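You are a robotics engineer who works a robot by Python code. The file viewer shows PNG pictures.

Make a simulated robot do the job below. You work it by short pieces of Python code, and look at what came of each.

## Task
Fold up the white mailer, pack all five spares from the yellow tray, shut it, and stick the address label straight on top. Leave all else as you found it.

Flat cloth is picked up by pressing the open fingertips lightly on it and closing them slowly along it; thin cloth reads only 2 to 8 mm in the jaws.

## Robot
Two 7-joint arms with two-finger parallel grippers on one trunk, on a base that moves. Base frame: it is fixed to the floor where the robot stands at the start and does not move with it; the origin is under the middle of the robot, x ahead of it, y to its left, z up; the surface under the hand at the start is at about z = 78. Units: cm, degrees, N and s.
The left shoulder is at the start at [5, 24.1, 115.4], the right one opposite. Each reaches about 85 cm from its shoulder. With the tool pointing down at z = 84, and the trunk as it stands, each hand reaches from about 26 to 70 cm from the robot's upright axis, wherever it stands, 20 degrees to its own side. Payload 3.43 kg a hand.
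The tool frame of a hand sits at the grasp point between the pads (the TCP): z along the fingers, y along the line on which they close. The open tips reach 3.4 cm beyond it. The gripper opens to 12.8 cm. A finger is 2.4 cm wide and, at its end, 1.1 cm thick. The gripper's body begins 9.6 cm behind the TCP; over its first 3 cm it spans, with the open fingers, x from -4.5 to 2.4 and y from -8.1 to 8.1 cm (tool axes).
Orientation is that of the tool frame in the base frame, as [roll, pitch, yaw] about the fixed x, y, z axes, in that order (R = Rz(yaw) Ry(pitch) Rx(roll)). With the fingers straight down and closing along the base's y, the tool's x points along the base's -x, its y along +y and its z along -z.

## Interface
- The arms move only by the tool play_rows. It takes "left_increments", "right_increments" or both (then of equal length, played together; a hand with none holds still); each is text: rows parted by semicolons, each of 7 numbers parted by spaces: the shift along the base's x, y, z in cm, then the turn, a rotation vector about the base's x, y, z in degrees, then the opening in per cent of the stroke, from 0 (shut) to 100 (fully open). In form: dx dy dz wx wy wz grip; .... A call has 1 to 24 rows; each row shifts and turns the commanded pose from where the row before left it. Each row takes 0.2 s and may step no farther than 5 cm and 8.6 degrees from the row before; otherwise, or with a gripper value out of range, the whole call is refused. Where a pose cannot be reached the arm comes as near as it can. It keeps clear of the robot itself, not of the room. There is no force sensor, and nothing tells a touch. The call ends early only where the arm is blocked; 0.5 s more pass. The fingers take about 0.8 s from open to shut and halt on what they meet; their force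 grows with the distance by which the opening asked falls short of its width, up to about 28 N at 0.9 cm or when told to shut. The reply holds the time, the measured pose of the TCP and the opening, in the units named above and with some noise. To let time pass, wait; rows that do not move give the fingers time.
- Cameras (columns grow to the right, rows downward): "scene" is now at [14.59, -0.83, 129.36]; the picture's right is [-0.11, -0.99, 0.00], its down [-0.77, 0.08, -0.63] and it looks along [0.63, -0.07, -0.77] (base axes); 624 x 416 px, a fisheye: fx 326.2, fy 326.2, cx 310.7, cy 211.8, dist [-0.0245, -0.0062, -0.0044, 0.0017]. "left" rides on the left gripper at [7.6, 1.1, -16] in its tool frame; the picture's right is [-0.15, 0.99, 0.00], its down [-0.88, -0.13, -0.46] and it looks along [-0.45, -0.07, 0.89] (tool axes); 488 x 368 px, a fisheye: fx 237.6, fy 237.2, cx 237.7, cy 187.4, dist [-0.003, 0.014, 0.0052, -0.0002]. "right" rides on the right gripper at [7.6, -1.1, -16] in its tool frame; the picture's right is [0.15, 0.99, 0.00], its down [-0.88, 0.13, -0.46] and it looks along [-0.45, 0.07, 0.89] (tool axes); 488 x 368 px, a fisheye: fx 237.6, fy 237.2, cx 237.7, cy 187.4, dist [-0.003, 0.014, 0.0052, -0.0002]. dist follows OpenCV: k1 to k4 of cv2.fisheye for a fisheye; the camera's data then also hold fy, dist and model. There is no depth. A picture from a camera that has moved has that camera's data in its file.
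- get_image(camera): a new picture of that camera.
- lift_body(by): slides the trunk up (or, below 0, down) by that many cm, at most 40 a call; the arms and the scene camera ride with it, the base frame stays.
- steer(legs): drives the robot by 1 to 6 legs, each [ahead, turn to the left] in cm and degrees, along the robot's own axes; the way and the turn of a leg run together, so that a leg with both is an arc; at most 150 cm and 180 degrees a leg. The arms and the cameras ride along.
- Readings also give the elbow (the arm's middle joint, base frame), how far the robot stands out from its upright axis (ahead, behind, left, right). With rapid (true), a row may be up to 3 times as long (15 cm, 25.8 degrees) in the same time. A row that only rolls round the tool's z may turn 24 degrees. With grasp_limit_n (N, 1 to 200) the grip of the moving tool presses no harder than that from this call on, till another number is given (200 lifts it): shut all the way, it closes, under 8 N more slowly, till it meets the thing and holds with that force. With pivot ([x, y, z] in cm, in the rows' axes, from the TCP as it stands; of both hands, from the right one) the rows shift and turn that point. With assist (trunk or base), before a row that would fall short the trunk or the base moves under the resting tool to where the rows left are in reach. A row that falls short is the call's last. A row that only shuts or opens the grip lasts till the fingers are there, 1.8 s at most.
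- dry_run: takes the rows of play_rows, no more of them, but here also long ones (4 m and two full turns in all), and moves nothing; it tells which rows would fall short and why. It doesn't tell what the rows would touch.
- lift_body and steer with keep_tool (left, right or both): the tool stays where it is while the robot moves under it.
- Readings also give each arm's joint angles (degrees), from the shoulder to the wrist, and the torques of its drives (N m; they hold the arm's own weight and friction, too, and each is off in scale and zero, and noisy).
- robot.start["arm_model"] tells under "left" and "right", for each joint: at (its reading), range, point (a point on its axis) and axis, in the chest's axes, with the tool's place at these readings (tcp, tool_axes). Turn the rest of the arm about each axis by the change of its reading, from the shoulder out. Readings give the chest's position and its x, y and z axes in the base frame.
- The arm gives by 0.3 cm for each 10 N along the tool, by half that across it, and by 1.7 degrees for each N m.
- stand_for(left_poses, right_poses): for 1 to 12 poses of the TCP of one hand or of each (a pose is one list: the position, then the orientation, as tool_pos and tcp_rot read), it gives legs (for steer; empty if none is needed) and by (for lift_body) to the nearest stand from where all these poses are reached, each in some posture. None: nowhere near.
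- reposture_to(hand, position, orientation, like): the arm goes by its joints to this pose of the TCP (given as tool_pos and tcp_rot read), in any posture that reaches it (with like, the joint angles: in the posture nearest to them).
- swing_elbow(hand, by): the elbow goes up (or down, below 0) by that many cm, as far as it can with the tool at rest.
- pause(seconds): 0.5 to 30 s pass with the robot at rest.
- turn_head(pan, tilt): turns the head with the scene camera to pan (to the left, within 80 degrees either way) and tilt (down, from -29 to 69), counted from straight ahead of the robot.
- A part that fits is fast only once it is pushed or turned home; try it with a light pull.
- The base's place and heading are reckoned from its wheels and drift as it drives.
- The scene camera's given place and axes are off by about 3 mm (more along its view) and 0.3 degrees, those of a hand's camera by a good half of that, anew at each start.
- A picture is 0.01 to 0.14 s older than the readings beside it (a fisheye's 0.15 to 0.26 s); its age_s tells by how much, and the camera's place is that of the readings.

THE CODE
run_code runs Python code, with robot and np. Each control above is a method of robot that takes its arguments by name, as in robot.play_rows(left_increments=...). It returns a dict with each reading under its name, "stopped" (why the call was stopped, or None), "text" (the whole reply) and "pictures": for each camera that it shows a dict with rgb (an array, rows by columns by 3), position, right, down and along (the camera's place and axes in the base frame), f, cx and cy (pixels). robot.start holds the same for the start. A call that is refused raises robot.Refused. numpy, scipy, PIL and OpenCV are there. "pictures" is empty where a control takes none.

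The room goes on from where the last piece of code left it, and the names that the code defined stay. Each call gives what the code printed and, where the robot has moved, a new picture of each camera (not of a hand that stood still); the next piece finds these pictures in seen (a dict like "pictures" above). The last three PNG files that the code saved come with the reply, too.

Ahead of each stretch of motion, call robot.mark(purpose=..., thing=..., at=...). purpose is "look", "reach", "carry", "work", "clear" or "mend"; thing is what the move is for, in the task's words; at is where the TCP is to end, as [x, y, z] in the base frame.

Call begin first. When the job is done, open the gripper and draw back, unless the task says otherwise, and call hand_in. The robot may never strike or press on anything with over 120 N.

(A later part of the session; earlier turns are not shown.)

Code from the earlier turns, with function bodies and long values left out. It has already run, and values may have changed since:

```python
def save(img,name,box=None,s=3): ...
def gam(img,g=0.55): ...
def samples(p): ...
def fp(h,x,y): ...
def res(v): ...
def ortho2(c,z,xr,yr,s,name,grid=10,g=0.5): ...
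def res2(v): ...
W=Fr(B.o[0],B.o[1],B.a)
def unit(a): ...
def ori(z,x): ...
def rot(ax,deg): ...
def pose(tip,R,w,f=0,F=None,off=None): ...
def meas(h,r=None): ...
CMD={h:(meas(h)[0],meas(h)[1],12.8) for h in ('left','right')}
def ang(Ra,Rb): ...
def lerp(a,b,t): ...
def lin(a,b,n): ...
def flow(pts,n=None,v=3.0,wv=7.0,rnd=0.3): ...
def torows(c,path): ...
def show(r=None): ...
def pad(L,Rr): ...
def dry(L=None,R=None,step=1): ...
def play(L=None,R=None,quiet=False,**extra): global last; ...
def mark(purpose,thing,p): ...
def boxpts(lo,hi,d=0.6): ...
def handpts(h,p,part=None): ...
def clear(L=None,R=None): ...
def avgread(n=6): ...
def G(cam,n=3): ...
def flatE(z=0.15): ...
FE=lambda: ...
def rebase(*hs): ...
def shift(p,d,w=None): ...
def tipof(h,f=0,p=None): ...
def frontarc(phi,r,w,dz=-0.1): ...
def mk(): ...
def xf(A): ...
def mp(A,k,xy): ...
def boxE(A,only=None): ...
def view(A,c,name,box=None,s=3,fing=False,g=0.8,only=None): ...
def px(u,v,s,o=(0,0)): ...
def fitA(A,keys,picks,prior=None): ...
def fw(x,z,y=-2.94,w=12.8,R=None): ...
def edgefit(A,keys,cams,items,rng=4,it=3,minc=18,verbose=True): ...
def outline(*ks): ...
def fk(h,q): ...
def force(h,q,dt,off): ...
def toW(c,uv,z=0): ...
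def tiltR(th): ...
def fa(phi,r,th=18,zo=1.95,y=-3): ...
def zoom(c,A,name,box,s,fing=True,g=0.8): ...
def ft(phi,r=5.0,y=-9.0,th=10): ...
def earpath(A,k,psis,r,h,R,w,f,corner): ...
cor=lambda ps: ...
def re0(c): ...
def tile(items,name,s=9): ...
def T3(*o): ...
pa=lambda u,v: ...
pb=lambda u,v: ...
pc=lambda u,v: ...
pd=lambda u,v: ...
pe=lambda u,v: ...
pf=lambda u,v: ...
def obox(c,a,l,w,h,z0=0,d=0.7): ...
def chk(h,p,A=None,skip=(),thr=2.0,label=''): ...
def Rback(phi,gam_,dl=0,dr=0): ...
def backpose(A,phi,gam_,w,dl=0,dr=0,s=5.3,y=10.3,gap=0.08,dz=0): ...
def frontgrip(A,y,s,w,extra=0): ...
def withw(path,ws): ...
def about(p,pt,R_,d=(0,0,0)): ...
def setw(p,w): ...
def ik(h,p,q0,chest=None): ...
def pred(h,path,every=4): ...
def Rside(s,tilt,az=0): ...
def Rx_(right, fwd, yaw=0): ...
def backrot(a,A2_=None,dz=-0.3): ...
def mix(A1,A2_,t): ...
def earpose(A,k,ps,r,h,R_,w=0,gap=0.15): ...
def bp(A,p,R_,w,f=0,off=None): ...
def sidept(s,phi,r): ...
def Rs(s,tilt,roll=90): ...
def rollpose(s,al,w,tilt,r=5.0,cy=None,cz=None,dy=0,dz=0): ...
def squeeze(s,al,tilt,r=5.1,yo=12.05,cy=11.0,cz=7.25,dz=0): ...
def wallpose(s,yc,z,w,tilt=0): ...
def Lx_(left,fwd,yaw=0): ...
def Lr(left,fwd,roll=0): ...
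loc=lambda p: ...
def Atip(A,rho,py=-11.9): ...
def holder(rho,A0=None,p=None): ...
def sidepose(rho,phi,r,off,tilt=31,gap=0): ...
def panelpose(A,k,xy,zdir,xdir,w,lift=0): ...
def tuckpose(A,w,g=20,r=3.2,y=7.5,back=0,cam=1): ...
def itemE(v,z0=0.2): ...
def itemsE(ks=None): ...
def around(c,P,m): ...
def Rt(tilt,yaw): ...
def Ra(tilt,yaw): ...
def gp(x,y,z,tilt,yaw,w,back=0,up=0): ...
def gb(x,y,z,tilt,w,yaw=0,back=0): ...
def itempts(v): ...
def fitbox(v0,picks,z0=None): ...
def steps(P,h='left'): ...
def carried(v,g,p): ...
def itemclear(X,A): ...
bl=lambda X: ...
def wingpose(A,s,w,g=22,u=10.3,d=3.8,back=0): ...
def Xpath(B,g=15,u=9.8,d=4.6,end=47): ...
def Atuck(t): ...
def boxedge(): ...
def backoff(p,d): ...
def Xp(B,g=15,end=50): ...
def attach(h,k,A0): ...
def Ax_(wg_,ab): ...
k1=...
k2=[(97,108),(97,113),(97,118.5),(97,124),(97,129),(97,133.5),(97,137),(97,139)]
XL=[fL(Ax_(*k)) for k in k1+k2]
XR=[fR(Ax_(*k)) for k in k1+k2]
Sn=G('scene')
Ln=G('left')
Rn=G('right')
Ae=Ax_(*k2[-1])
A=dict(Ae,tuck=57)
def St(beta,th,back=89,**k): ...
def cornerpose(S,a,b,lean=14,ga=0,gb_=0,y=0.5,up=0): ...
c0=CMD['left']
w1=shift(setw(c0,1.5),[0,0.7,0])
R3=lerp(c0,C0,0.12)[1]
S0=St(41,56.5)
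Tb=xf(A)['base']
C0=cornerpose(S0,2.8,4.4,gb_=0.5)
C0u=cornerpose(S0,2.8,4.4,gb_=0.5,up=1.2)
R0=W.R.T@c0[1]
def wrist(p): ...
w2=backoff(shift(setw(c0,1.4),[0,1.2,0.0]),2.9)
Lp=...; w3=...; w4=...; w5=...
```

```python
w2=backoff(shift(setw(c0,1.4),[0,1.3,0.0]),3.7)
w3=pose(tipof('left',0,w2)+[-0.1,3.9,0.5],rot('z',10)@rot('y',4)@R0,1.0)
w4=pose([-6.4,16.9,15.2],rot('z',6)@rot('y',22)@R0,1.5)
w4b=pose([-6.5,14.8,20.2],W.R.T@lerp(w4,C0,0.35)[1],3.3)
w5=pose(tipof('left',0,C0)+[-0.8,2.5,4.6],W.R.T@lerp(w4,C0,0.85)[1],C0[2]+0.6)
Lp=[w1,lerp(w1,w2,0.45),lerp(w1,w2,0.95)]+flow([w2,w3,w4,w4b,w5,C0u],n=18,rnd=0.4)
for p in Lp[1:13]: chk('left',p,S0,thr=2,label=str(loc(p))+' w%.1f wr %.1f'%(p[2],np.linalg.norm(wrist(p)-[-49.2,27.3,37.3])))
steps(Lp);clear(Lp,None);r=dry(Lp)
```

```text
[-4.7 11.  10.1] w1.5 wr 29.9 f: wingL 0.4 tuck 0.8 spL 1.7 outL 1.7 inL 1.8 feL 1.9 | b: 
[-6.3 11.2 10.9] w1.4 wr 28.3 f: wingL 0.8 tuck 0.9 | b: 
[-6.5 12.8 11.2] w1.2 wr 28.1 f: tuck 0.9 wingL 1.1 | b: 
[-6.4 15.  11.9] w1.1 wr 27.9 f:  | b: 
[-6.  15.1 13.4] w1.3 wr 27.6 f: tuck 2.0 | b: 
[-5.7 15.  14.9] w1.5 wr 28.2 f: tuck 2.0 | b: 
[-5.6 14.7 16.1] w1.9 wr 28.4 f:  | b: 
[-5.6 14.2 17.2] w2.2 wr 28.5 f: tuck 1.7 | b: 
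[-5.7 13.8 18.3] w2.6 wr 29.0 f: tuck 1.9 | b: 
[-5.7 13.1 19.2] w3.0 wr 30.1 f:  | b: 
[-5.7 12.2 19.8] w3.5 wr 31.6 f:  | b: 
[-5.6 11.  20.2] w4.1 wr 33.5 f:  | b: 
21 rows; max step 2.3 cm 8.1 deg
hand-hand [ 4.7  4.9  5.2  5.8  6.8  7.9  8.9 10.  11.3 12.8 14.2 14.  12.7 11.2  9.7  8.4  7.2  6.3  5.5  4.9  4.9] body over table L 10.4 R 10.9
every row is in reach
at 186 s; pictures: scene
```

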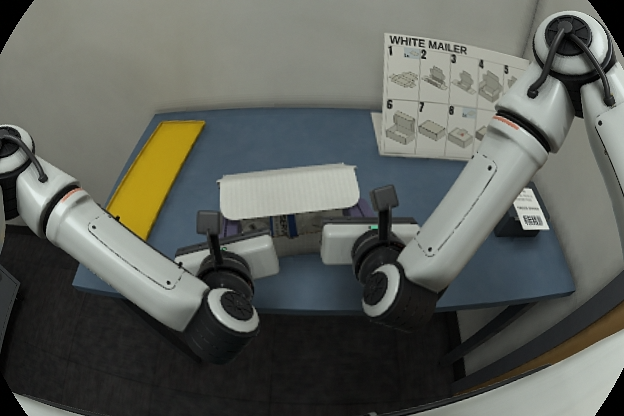

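```python
mark('reach','front edge of the white mailer lid',C0)
play([setw(c0,1.4)]+Lp)
Sn=G('scene');Ln=G('left');Rn=G('right')
A7=edgefit(S0,['dx','dy','yaw','lid','tuck'],[Sn,Ln,Rn],outline('front','tuck','wingL')+[('lid',(29.69,-10),(29.69,10),'e'),('back',(14.84,-10),(14.84,10),'e')],rng=4,it=4)
view(A7,Sn,'s.png',(150,60,450,310),3.5);view(A7,Ln,'l.png',None,2);view(A7,Rn,'r.png',None,2)
```

```text
left tip [-4.85  2.13 17.55] err [-0.33 -0.17  0.17] [-0.42  0.    0.18] w 6.76/6.75 q [100  14 -94  70 -65  84 -31] tq [16.92  0.81  6.29 -0.32  0.21 -0.07  0.05] elb [-18.6   33.03  42.36]
right tip [-2.84 -8.17 10.04] err [-0.17 -0.23  0.04] [ 0.12 -0.97 -0.03] w 0.16/0.00 q [ 107   10 -145  130 -164   89  153] tq [ 9.32 -1.45  2.18  0.5   0.11 -0.13  0.21] elb [-18.86 -24.93  44.74]
t 191.4 stopped None chest z 115.32
{'dx': -0.17, 'yaw': 2.42, 'dy': 1.98, 'dz': 0, 'front': 85.38, 'ry': 0, 'feL': 90, 'feR': 90, 'back': 89, 'rx': 0, 'lid': 50.94, 'beL': 90, 'beR': 90, 'outR': 90, 'spR': 90, 'inR': 90, 'outL': 90, 'spL': 90, 'inL': 90, 'tuck': 54.79, 'wingL': 89, 'wingR': 89} 89 med res 0.48
at 191 s; pictures: scene, left, s.png, l.png, r.png
```

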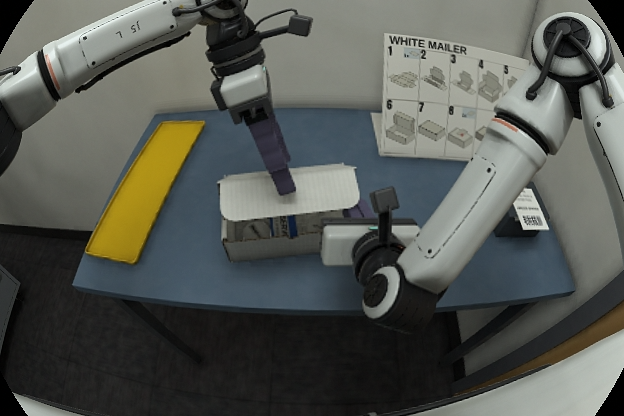

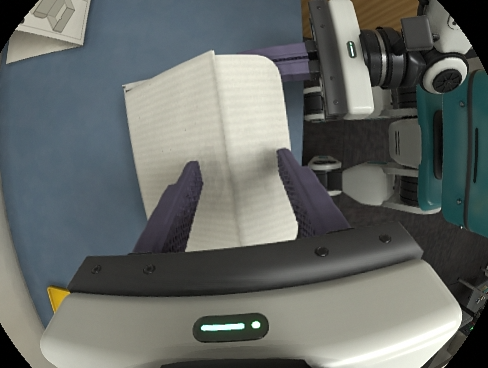

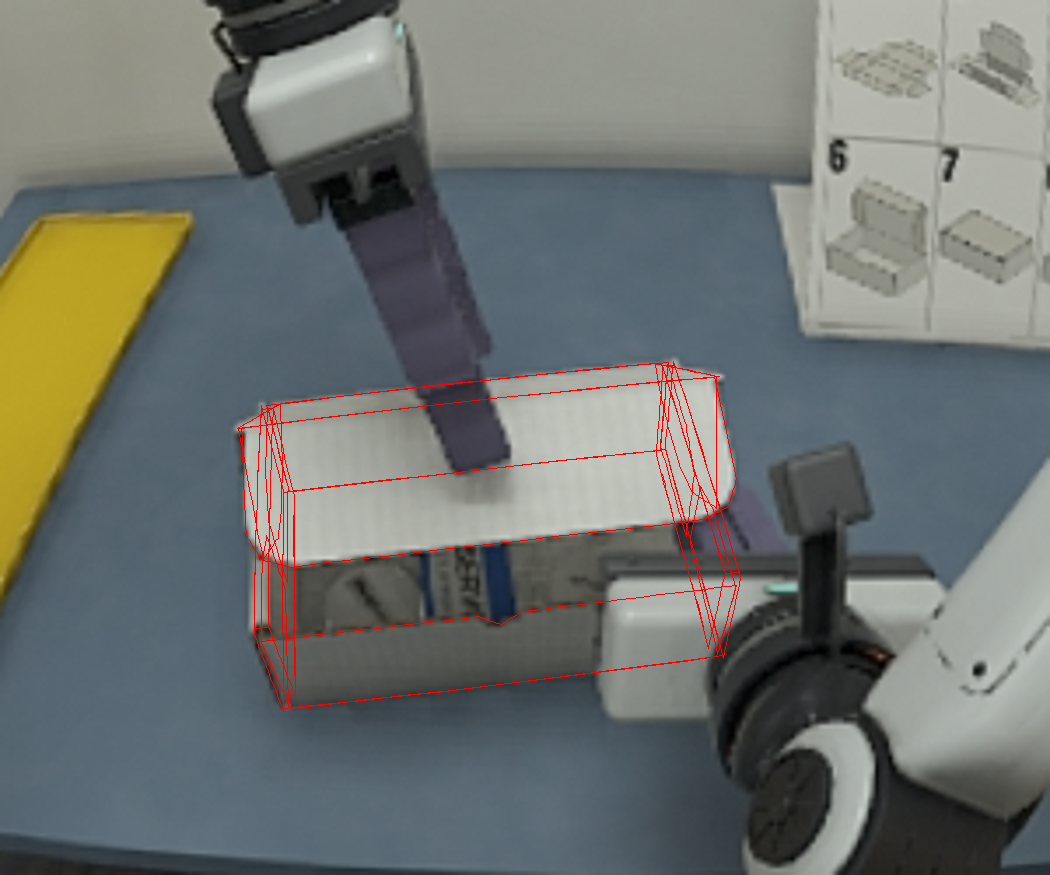

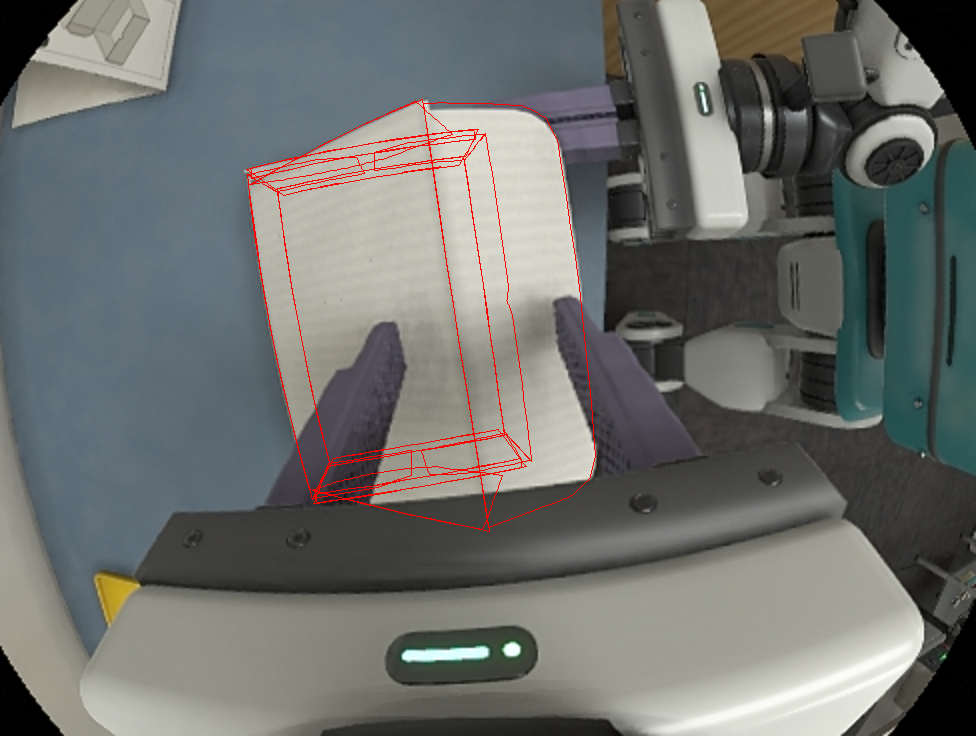

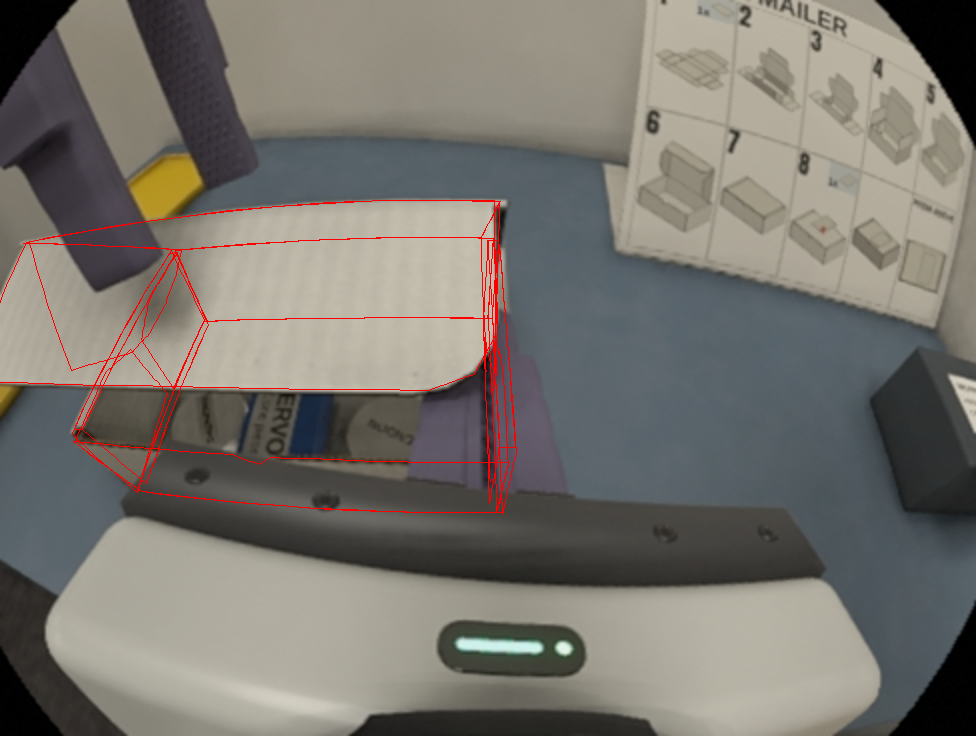

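```python
A.update(yaw=2.3,dx=-0.2,dy=2.0);Tb=xf(A)['base'];S0=St(40.1,55.5)
oL_=[0.25,0.17,-0.17]
C0=shift(cornerpose(S0,2.8,4.4,gb_=0.45),oL_)
locR=lambda p:np.round(Tb[0].T@(tipof('right',0,p)-Tb[1]),1)
c0=CMD['right'];R0=W.R.T@c0[1]
Rst=rot('y',-12)@rot('x',33)@Ra(0,0)
def stoppose(gap,y=0.3): return bp(A,[7.95+gap,y,7.35],Rst,0,off=[-1.2,0,-0.3])
w1=shift(setw(c0,1.4),[0,-0.7,0]);w2=backoff(shift(setw(c0,1.4),[0,-1.3,0.0]),3.6)
w3=pose(tipof('right',0,w2)+[-0.1,-3.9,0.3],rot('z',-9)@rot('y',5)@R0,1.0)
w4=bp(A,[-2,-17,11.5],rot('z',-5)@rot('y',24)@R0,0)
w5=bp(A,[7.5,-16.5,9],rot('y',-24)@rot('x',12)@Ra(0,0),0)
w6=bp(A,[12.3,-9.5,6],rot('y',-16)@rot('x',24)@Ra(0,0),0)
ST=stoppose(0.7)
Rp=[w1,lerp(w1,w2,0.45),lerp(w1,w2,0.95)]+flow([w2,w3,w4,w5,w6,ST],n=16,rnd=0.4)
for p in Rp: chk('right',p,S0,thr=2.5,label=str(locR(p))+' w%.1f wr %.1f'%(p[2],np.linalg.norm(wrist(p)-[-49,-20.8,37.3])))
steps(Rp,'right');clear([C0],Rp);r=dry(None,Rp);pred('right',Rp,6)
```

```text
[ -2.9 -10.5   9.9] w1.4 wr 29.5 f: tuck 0.2 wingR 0.3 spR 1.4 outR 1.4 inR 1.5 feR 1.6 | b: 
[ -4.4 -10.7  10.6] w1.4 wr 28.0 f: tuck 0.2 wingR 0.5 spR 2.2 outR 2.2 inR 2.2 feR 2.3 | b: 
[ -6.  -11.   11.4] w1.4 wr 26.2 f: tuck 0.2 wingR 0.7 | b: 
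[ -6.3 -12.4  11.6] w1.3 wr 25.9 f: tuck 0.3 wingR 0.8 | b: 
[ -6.1 -14.7  11.7] w1.0 wr 25.8 f: tuck 2.0 wingR 2.4 | b: 
[ -4.8 -15.7  11.6] w0.6 wr 26.8 f:  | b: 
[ -3.3 -16.3  11.5] w0.3 wr 28.7 f:  | b: 
[ -1.4 -16.8  11.3] w0.1 wr 31.7 f:  | b: 
[  1.  -16.8  10.7] w0.0 wr 35.4 f:  | b: 
[  3.6 -16.7  10. ] w0.0 wr 39.7 f:  | b: 
[  6.1 -16.3   9.3] w0.0 wr 44.1 f:  | b: 
[  8.2 -15.1   8.4] w0.0 wr 47.9 f: outR 2.5 spR 2.5 | b: 
[  9.9 -13.    7.5] w0.0 wr 51.1 f: outR 0.9 back 1.1 beR 1.1 spR 1.2 inR 1.6 lid 1.6 wingR 1.8 | b: 
[ 11.3 -10.6   6.5] w0.0 wr 53.8 f: outR 2.0 back 2.0 lid 2.0 beR 2.0 wingR 2.2 spR 2.3 inR 2.3 | b: 
[11.9 -7.9  5.9] w0.0 wr 55.5 f: back 2.4 lid 2.4 | b: 
[11.6 -5.   5.4] w0.0 wr 56.0 f: lid 2.1 back 2.1 | b: 
[11.1 -2.   5.1] w0.0 wr 56.4 f: back 1.6 lid 1.6 | b: 
[10.7  1.   4.7] w0.0 wr 56.8 f: back 1.1 lid 1.1 | b: lid 1.2 wingR 1.2
[10.5  2.3  4.6] w0.0 wr 57.1 f: lid 0.9 back 0.9 | b: lid 0.6 wingR 0.6
19 rows; max step 2.9 cm 6.8 deg
hand-hand [ 5.5  7.   8.5  8.7  8.9  8.9  9.   9.2  9.8 10.4 10.8 11.3 10.7  9.4  7.8  5.7  3.5  2.   1.5] body over table L 26.0 R 10.7
every row is in reach
right 0 [ 108   11 -146  130 -164   87  152] elbow [-19.3 -25.7  45.2] 0.00
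right 6 [ 124   27 -144  132 -142   62  134] elbow [-24.8 -33.8  51.8] 0.00
right 12 [ 108   27 -133   74  -55   37   25] elbow [-21.5 -33.4  44.5] 0.00
right 18 [  90   11 -117   50  -41   46   13] elbow [-18.1 -25.1  36.5] 0.00
at 191 s; pictures: scene
```

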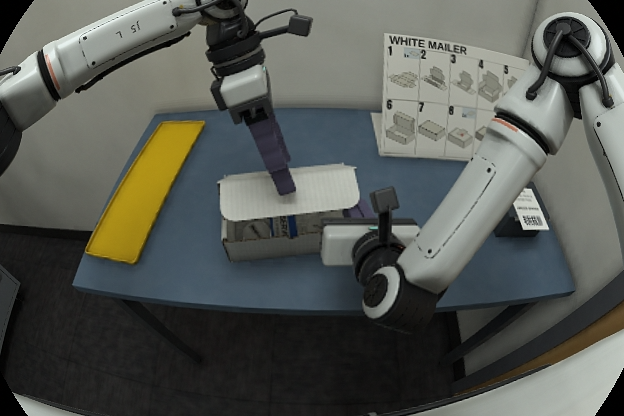

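```python
Rst=rot('y',-5)@rot('x',24)@Ra(0,0)
def stoppose(gap,y=-0.6): return bp(A,[7.95+gap,y,7.35],Rst,0,off=[-1.2,0,0.7])
w1=shift(setw(c0,1.4),[0,-0.7,-0.1]);w2=backoff(shift(setw(c0,1.4),[0,-1.3,-0.35]),3.6)
w3=pose(tipof('right',0,w2)+[-0.1,-3.9,0.0],rot('z',-9)@rot('y',5)@R0,1.0)
w4=bp(A,[-2,-17,11.5],rot('z',-5)@rot('y',24)@R0,0)
w5=bp(A,[8,-17,9.5],rot('y',-22)@rot('x',9)@Ra(0,0),0)
w6=bp(A,[12.6,-11,7],rot('y',-13)@rot('x',17)@Ra(0,0),0)
ST=stoppose(0.8)
Rp=[w1,lerp(w1,w2,0.45),lerp(w1,w2,0.95)]+flow([w2,w3,w4,w5,w6,ST],n=16,rnd=0.4)
for p in Rp[:5]+Rp[10:]+[stoppose(0.1)]: chk('right',p,S0,thr=2.5,label=str(locR(p))+' w%.1f wr %.1f'%(p[2],np.linalg.norm(wrist(p)-[-49,-20.8,37.3])))
kT=[(40,56,2.8,4.4,0.3),(40,63,2.8,4.4,0),(39.7,71,2.85,4.4,0),(39.3,79,2.9,4.35,0),(38.5,87,3.0,4.3,0),(37.5,94,3.1,4.25,0),(36,100,3.2,4.2,0),(33.5,104,3.3,4.15,0),(30,105,3.3,4.1,0),(26.5,105,3.3,4.05,0),(23,104,3.3,4.0,0),(20.5,102,3.3,3.9,0)]
TK=[shift(cornerpose(St(b_,t_),a,b,gb_=g_),oL_) for b_,t_,a,b,g_ in kT]
for k,p in zip(kT,TK):
    S=St(*k[:2]);E=Tb[0].T@(mp(S,'tuck',(36.47,0))-Tb[1]);chk('left',p,S,skip=('lid','tuck'),thr=2.5,label='%s E %s w %.1f tilt %.0f'%(k[:2],np.round(E[[0,2]],1),p[2],np.degrees(np.arctan2((W.R.T@p[1])[0,2],-(W.R.T@p[1])[2,2]))))
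steps(Rp,'right');steps([C0]+TK);clear([C0],Rp);clear(TK,[stoppose(0.1)]);r=dry(None,Rp+[stoppose(0.1)]);r=dry([C0]+TK)
```

```text
[ -2.9 -10.5   9.8] w1.4 wr 29.6 f: tuck 0.2 wingR 0.3 spR 1.3 outR 1.3 inR 1.4 feR 1.5 | b: 
[ -4.4 -10.7  10.4] w1.4 wr 28.1 f: tuck 0.3 wingR 0.5 spR 1.9 outR 1.9 inR 2.0 feR 2.1 | b: 
[ -6. -11.  11.] w1.4 wr 26.4 f: tuck 0.4 wingR 0.6 | b: 
[ -6.3 -12.4  11.1] w1.3 wr 26.1 f: tuck 0.6 wingR 0.7 | b: 
[ -6.2 -14.7  11.1] w1.0 wr 26.1 f: tuck 2.1 wingR 2.3 | b: 
[  6.  -16.9   9.9] w0.0 wr 44.2 f:  | b: 
[  8.3 -16.1   9.2] w0.0 wr 48.3 f:  | b: 
[ 10.1 -14.3   8.3] w0.0 wr 51.8 f: outR 2.1 spR 2.2 back 2.3 beR 2.4 | b: 
[ 11.6 -12.    7.5] w0.0 wr 54.9 f:  | b: 
[12.1 -9.5  6.8] w0.0 wr 56.7 f:  | b: 
[11.7 -6.6  6.2] w0.0 wr 57.5 f: back 2.5 lid 2.5 | b: 
[11.1 -3.7  5.7] w0.0 wr 58.1 f: lid 1.9 back 1.9 | b: 
[10.4 -0.8  5.2] w0.0 wr 58.8 f: back 1.3 lid 1.3 | b: 
[10.2  0.5  5. ] w0.0 wr 59.1 f: lid 1.0 back 1.0 | b: 
[9.5 0.5 5. ] w0.0 wr 58.4 f: lid 0.3 back 0.3 | b: 
(40, 56) E [-10.2  14.9] w 6.7 tilt -7 f:  | b: 
(40, 63) E [-9.9 14.1] w 6.4 tilt -0 f:  | b: 
(39.7, 71) E [-9.5 13.2] w 6.2 tilt 5 f:  | b: 
(39.3, 79) E [-9.  12.3] w 5.9 tilt 10 f:  | b: 
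(38.5, 87) E [-8.4 11.4] w 5.6 tilt 15 f:  | b: 
(37.5, 94) E [-7.8 10.6] w 5.3 tilt 19 f:  | b: 
(36, 100) E [-7.2  9.9] w 5.1 tilt 23 f:  | b: 
(33.5, 104) E [-6.9  9. ] w 4.9 tilt 27 f:  | b: 
(30, 105) E [-6.9  8.1] w 4.8 tilt 31 f:  | b: 
(26.5, 105) E [-6.9  7.2] w 4.8 tilt 34 f: front 2.2 | b: 
(23, 104) E [-7.   6.3] w 4.8 tilt 36 f: front 1.4 | b: 
(20.5, 102) E [-7.2  5.7] w 4.8 tilt 36 f: front 0.9 | b: 
19 rows; max step 2.9 cm 6.7 deg
13 rows; max step 1.5 cm 6.9 deg
hand-hand [ 5.5  6.9  8.5  8.7  8.8  8.8  8.9  9.2  9.7  9.7  9.7 10.1  9.8  9.6  8.2  6.1  4.2  3.   2.6] body over table L 26.0 R 10.8
hand-hand [2.2 3.  3.5 3.9 4.2 4.6 5.  5.5 6.3 7.  7.7 8. ] body over table L 15.4 R 13.7
every row is in reach
every row is in reach
at 191 s; pictures: scene
```

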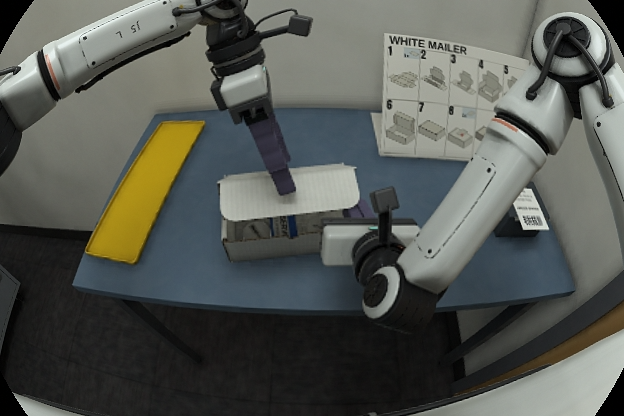

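```python
Lp=[lerp(CMD['left'],C0,0.6),C0,C0]
Rp2=[c0,c0,setw(c0,0.7),setw(c0,1.4),setw(c0,1.4)]+Rp
r=dry(Lp,Rp2)
mark('reach','back wall of the white mailer',stoppose(0.1))
play(Lp,Rp2)
Sn=G('scene');Ln=G('left');Rn=G('right')
A7=edgefit(S0,['dx','dy','yaw','lid','tuck'],[Sn,Ln,Rn],outline('front','tuck','wingR')+[('lid',(29.69,-10),(29.69,10),'e'),('back',(14.84,-10),(14.84,10),'e'),('lid',(15.5,-10.7),(29,-10.7),'e')],rng=4,it=4)
view(A7,Sn,'s.png',(150,60,450,310),3.5);view(A7,Ln,'l.png',None,2);view(A7,Rn,'r.png',None,2)
```

```text
every row is in reach
left tip [-5.01  2.17 16.1 ] err [-0.41 -0.29  0.26] [-0.38 -0.21  0.09] w 6.77/6.75 q [ 98  14 -95  72 -66  82 -30] tq [15.96  0.42  6.04 -0.02  0.37  0.15  0.02] elb [-18.57  33.3   41.92]
right tip [9.79 2.68 4.88] err [-0.16 -0.22 -0.16] [-0.18 -0.41 -0.14] w 0.02/0.00 q [  87    7 -103   41  -62   63   23] tq [17.54 -0.67  3.05 -1.5   0.32 -0.48  0.17] elb [-17.93 -22.68  35.01]
t 197.4 stopped None chest z 115.37
{'dx': -0.31, 'yaw': 1.81, 'dy': 2.03, 'dz': 0, 'front': 85.38, 'ry': 0, 'feL': 90, 'feR': 90, 'back': 89, 'rx': 0, 'lid': 49.8, 'beL': 90, 'beR': 90, 'outR': 90, 'spR': 90, 'inR': 90, 'outL': 90, 'spL': 90, 'inL': 90, 'tuck': 55.53, 'wingL': 89, 'wingR': 89} 81 med res 0.26
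at 197 s; pictures: scene, right, left, s.png, l.png, r.png
```

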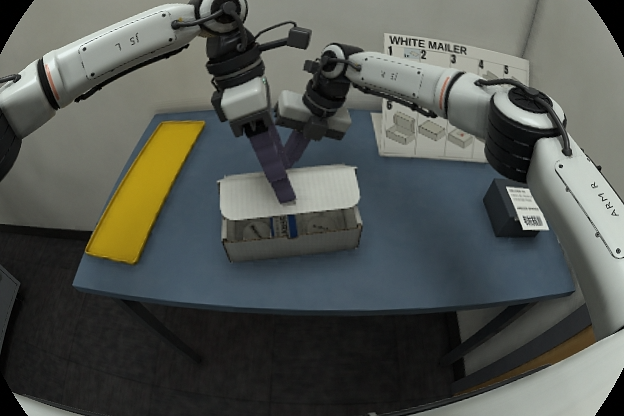

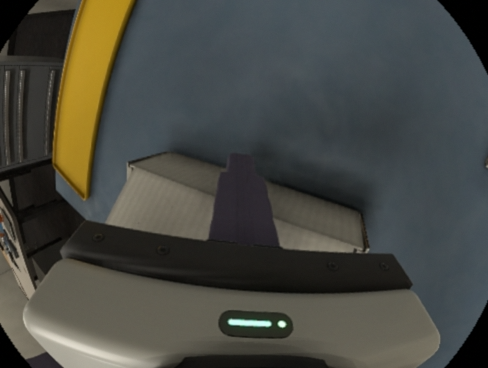

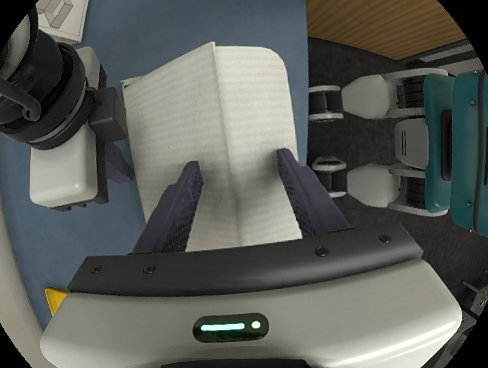

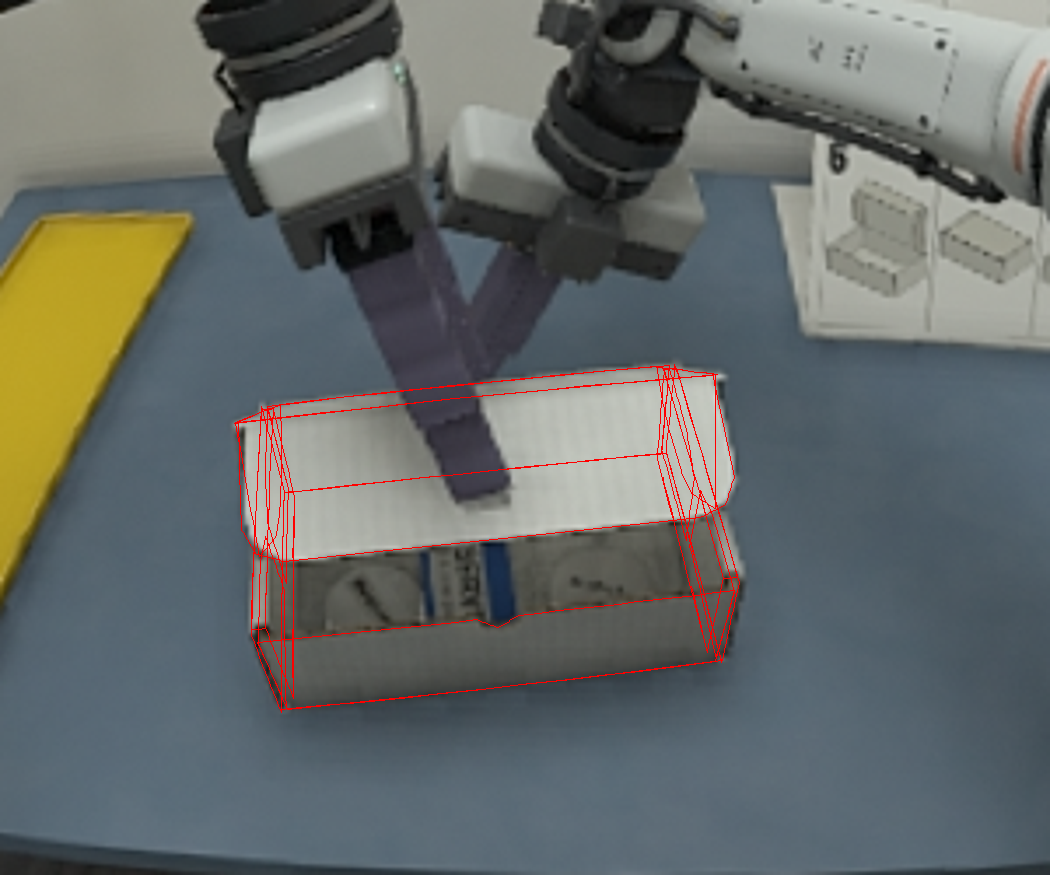

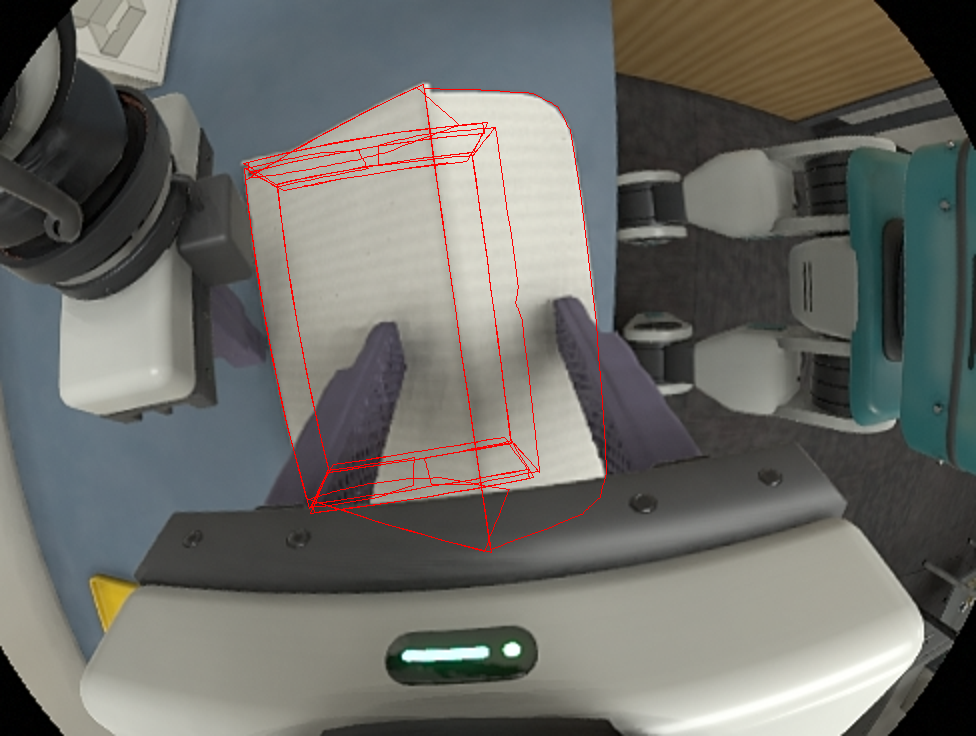

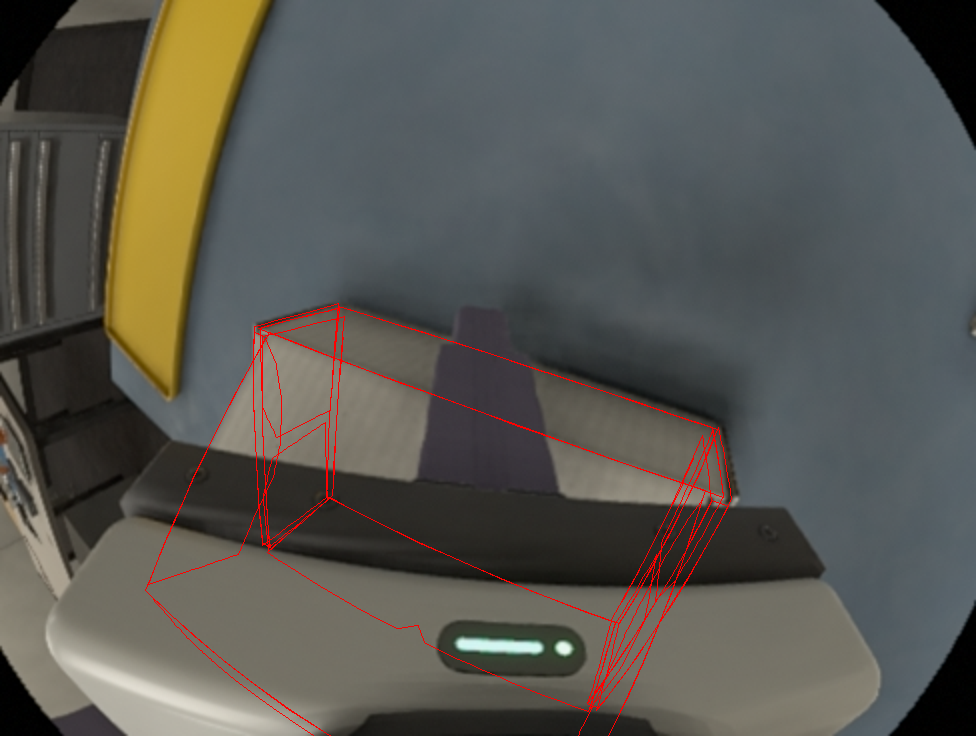

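```python
import inspect
print(len(TK)); print(kT)
print(A)
show()
```

```text
12
[(40, 56, 2.8, 4.4, 0.3), (40, 63, 2.8, 4.4, 0), (39.7, 71, 2.85, 4.4, 0), (39.3, 79, 2.9, 4.35, 0), (38.5, 87, 3.0, 4.3, 0), (37.5, 94, 3.1, 4.25, 0), (36, 100, 3.2, 4.2, 0), (33.5, 104, 3.3, 4.15, 0), (30, 105, 3.3, 4.1, 0), (26.5, 105, 3.3, 4.05, 0), (23, 104, 3.3, 4.0, 0), (20.5, 102, 3.3, 3.9, 0)]
{'dx': -0.2, 'yaw': 2.3, 'dy': 2.0, 'dz': 0, 'front': 85.38, 'ry': 0, 'feL': 90, 'feR': 90, 'back': np.float64(89.0), 'rx': 0, 'lid': np.float64(50.0), 'beL': 90, 'beR': 90, 'outR': 90, 'spR': 90, 'inR': 90, 'outL': 90, 'spL': 90, 'inL': 90, 'tuck': 57, 'wingL': 97, 'wingR': 97}
left tip [-5.01  2.17 16.1 ] err [-0.41 -0.29  0.26] [-0.38 -0.21  0.09] w 6.77/6.75 q [ 98  14 -95  72 -66  82 -30] tq [15.96  0.42  6.04 -0.02  0.37  0.15  0.02] elb [-18.57  33.3   41.92]
right tip [9.79 2.68 4.88] err [-0.16 -0.22 -0.16] [-0.18 -0.41 -0.14] w 0.02/0.00 q [  87    7 -103   41  -62   63   23] tq [17.54 -0.67  3.05 -1.5   0.32 -0.48  0.17] elb [-17.93 -22.68  35.01]
t 197.4 stopped None chest z 115.37
at 197 s; pictures: none, as the robot has not moved
```

```python
cs=G('scene');cl=G('left');cr=G('right')
S0=St(41,56)
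view(S0,cs,'s.png',box=(200,100,460,330),s=4)
view(S0,cl,'l.png',s=2)
view(S0,cr,'r.png',s=2)
for (b,th,a_,b_,g),p in zip(kT,TK):
    S=St(b,th)
    e=mp(S,'tuck',(29.69+6.78,0))
    print(b,th,np.round(tipof('left',0,p),2),round(p[2],2),'tuck edge',np.round(e,2), 'fw top',np.round(mp(S,'front',(-7.61-7.25,3)),2))
steps(TK)
```

```text
40 56 [-4.62  2.48 15.73] 6.68 tuck edge [-10.35   1.59  14.96] fw top [-8.51  4.67  7.28]
40 63 [-4.53  2.49 15.33] 6.37 tuck edge [-10.07   1.6   14.18] fw top [-8.51  4.67  7.28]
39.7 71 [-4.45  2.49 14.97] 6.17 tuck edge [-9.67  1.62 13.24] fw top [-8.51  4.67  7.28]
39.3 79 [-4.32  2.49 14.62] 5.88 tuck edge [-9.16  1.64 12.35] fw top [-8.51  4.67  7.28]
38.5 87 [-4.18  2.5  14.21] 5.6 tuck edge [-8.57  1.66 11.45] fw top [-8.51  4.67  7.28]
37.5 94 [-4.07  2.51 13.82] 5.33 tuck edge [-7.98  1.69 10.67] fw top [-8.51  4.67  7.28]
36 100 [-4.01  2.51 13.38] 5.08 tuck edge [-7.44  1.71  9.91] fw top [-8.51  4.67  7.28]
33.5 104 [-4.09  2.5  12.8 ] 4.9 tuck edge [-7.1   1.72  9.08] fw top [-8.51  4.67  7.28]
30 105 [-4.38  2.49 12.08] 4.82 tuck edge [-7.07  1.72  8.15] fw top [-8.51  4.67  7.28]
26.5 105 [-4.65  2.48 11.35] 4.78 tuck edge [-7.1   1.72  7.26] fw top [-8.51  4.67  7.28]
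23 104 [-4.91  2.47 10.62] 4.79 tuck edge [-7.19  1.72  6.38] fw top [-8.51  4.67  7.28]
20.5 102 [-5.11  2.46 10.13] 4.82 tuck edge [-7.37  1.71  5.77] fw top [-8.51  4.67  7.28]
12 rows; max step 0.9 cm 6.9 deg
at 197 s; pictures: s.png, l.png, r.png
```

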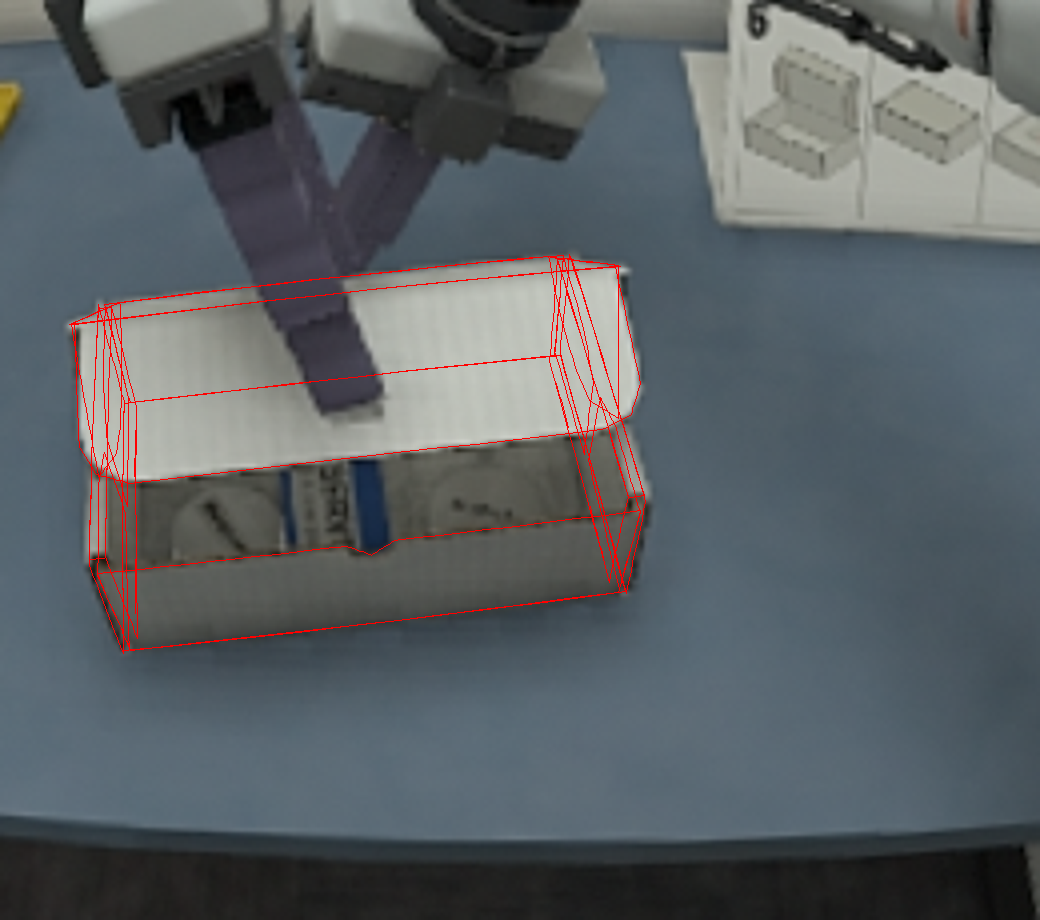

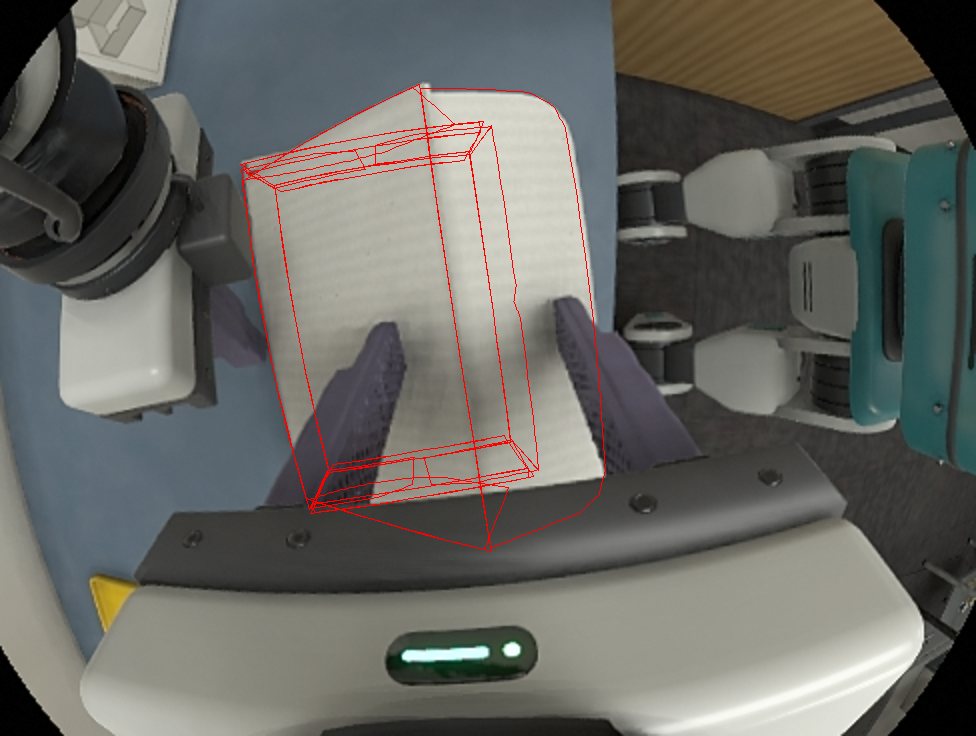

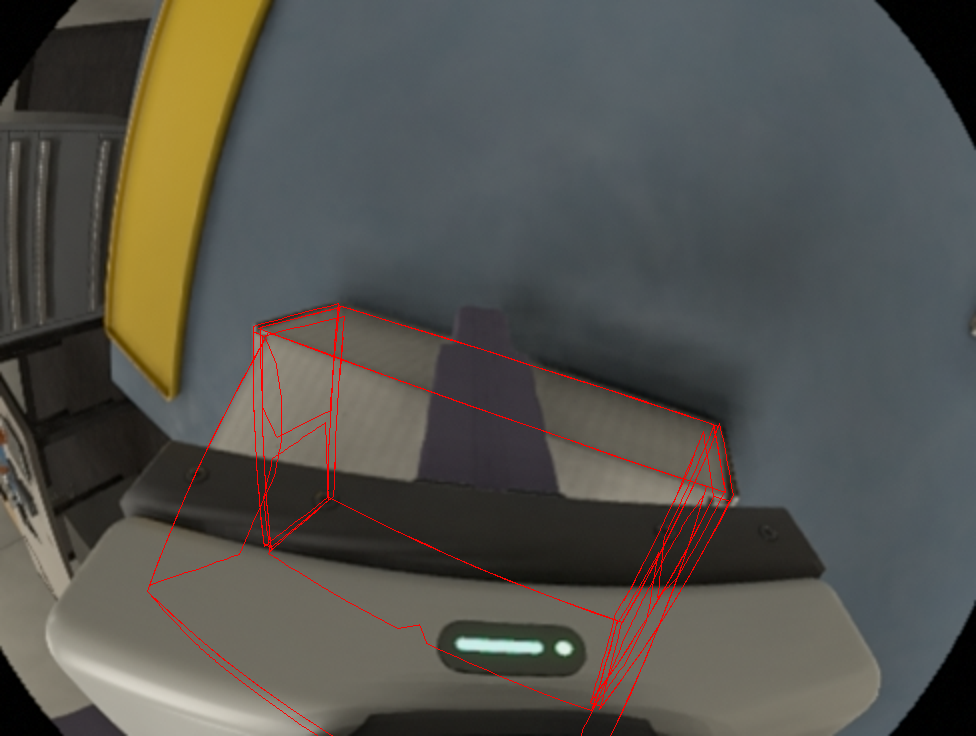

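```python
ST2=stoppose(0.1)
Rp=lin(CMD['right'],ST2,3) if False else [lerp(CMD['right'],ST2,t) for t in (0.5,1.0)]
Lp=TK[:9]
clear(Lp,Rp)
mark('work','tuck flap of the lid',Lp[-1])
play(Lp,Rp)
cs=G('scene');cl=G('left');cr=G('right')
S1=St(30,105)
view(S1,cs,'s.png',box=(200,100,460,330),s=4)
view(S1,cl,'l.png',s=2)
save(gam(cs['rgb'],0.8),'s2.png',box=(200,100,460,330),s=4)
```

```text
hand-hand [2.5 3.  3.5 3.9 4.2 4.6 5.  5.5 6.3] body over table L 18.6 R 13.7
left tip [-4.64  2.3  12.42] err [-0.26 -0.15  0.33] [-0.53 -0.12 -0.26] w 4.83/4.82 q [ 105   21 -109  114 -117   61   12] tq [11.61 -0.09  5.4  -1.15 -0.64  0.37  0.05] elb [-20.43  37.29  44.09]
right tip [9.04 2.62 5.01] err [-0.23 -0.25 -0.03] [-0.18 -0.51 -0.14] w 0.02/0.00 q [  87    9 -104   45  -63   62   25] tq [17.65 -1.07  3.73 -0.54  0.56  0.1   0.26] elb [-17.77 -23.65  35.48]
t 199.4 stopped None chest z 115.22
at 199 s; pictures: scene, right, left, s.png, l.png, s2.png
```

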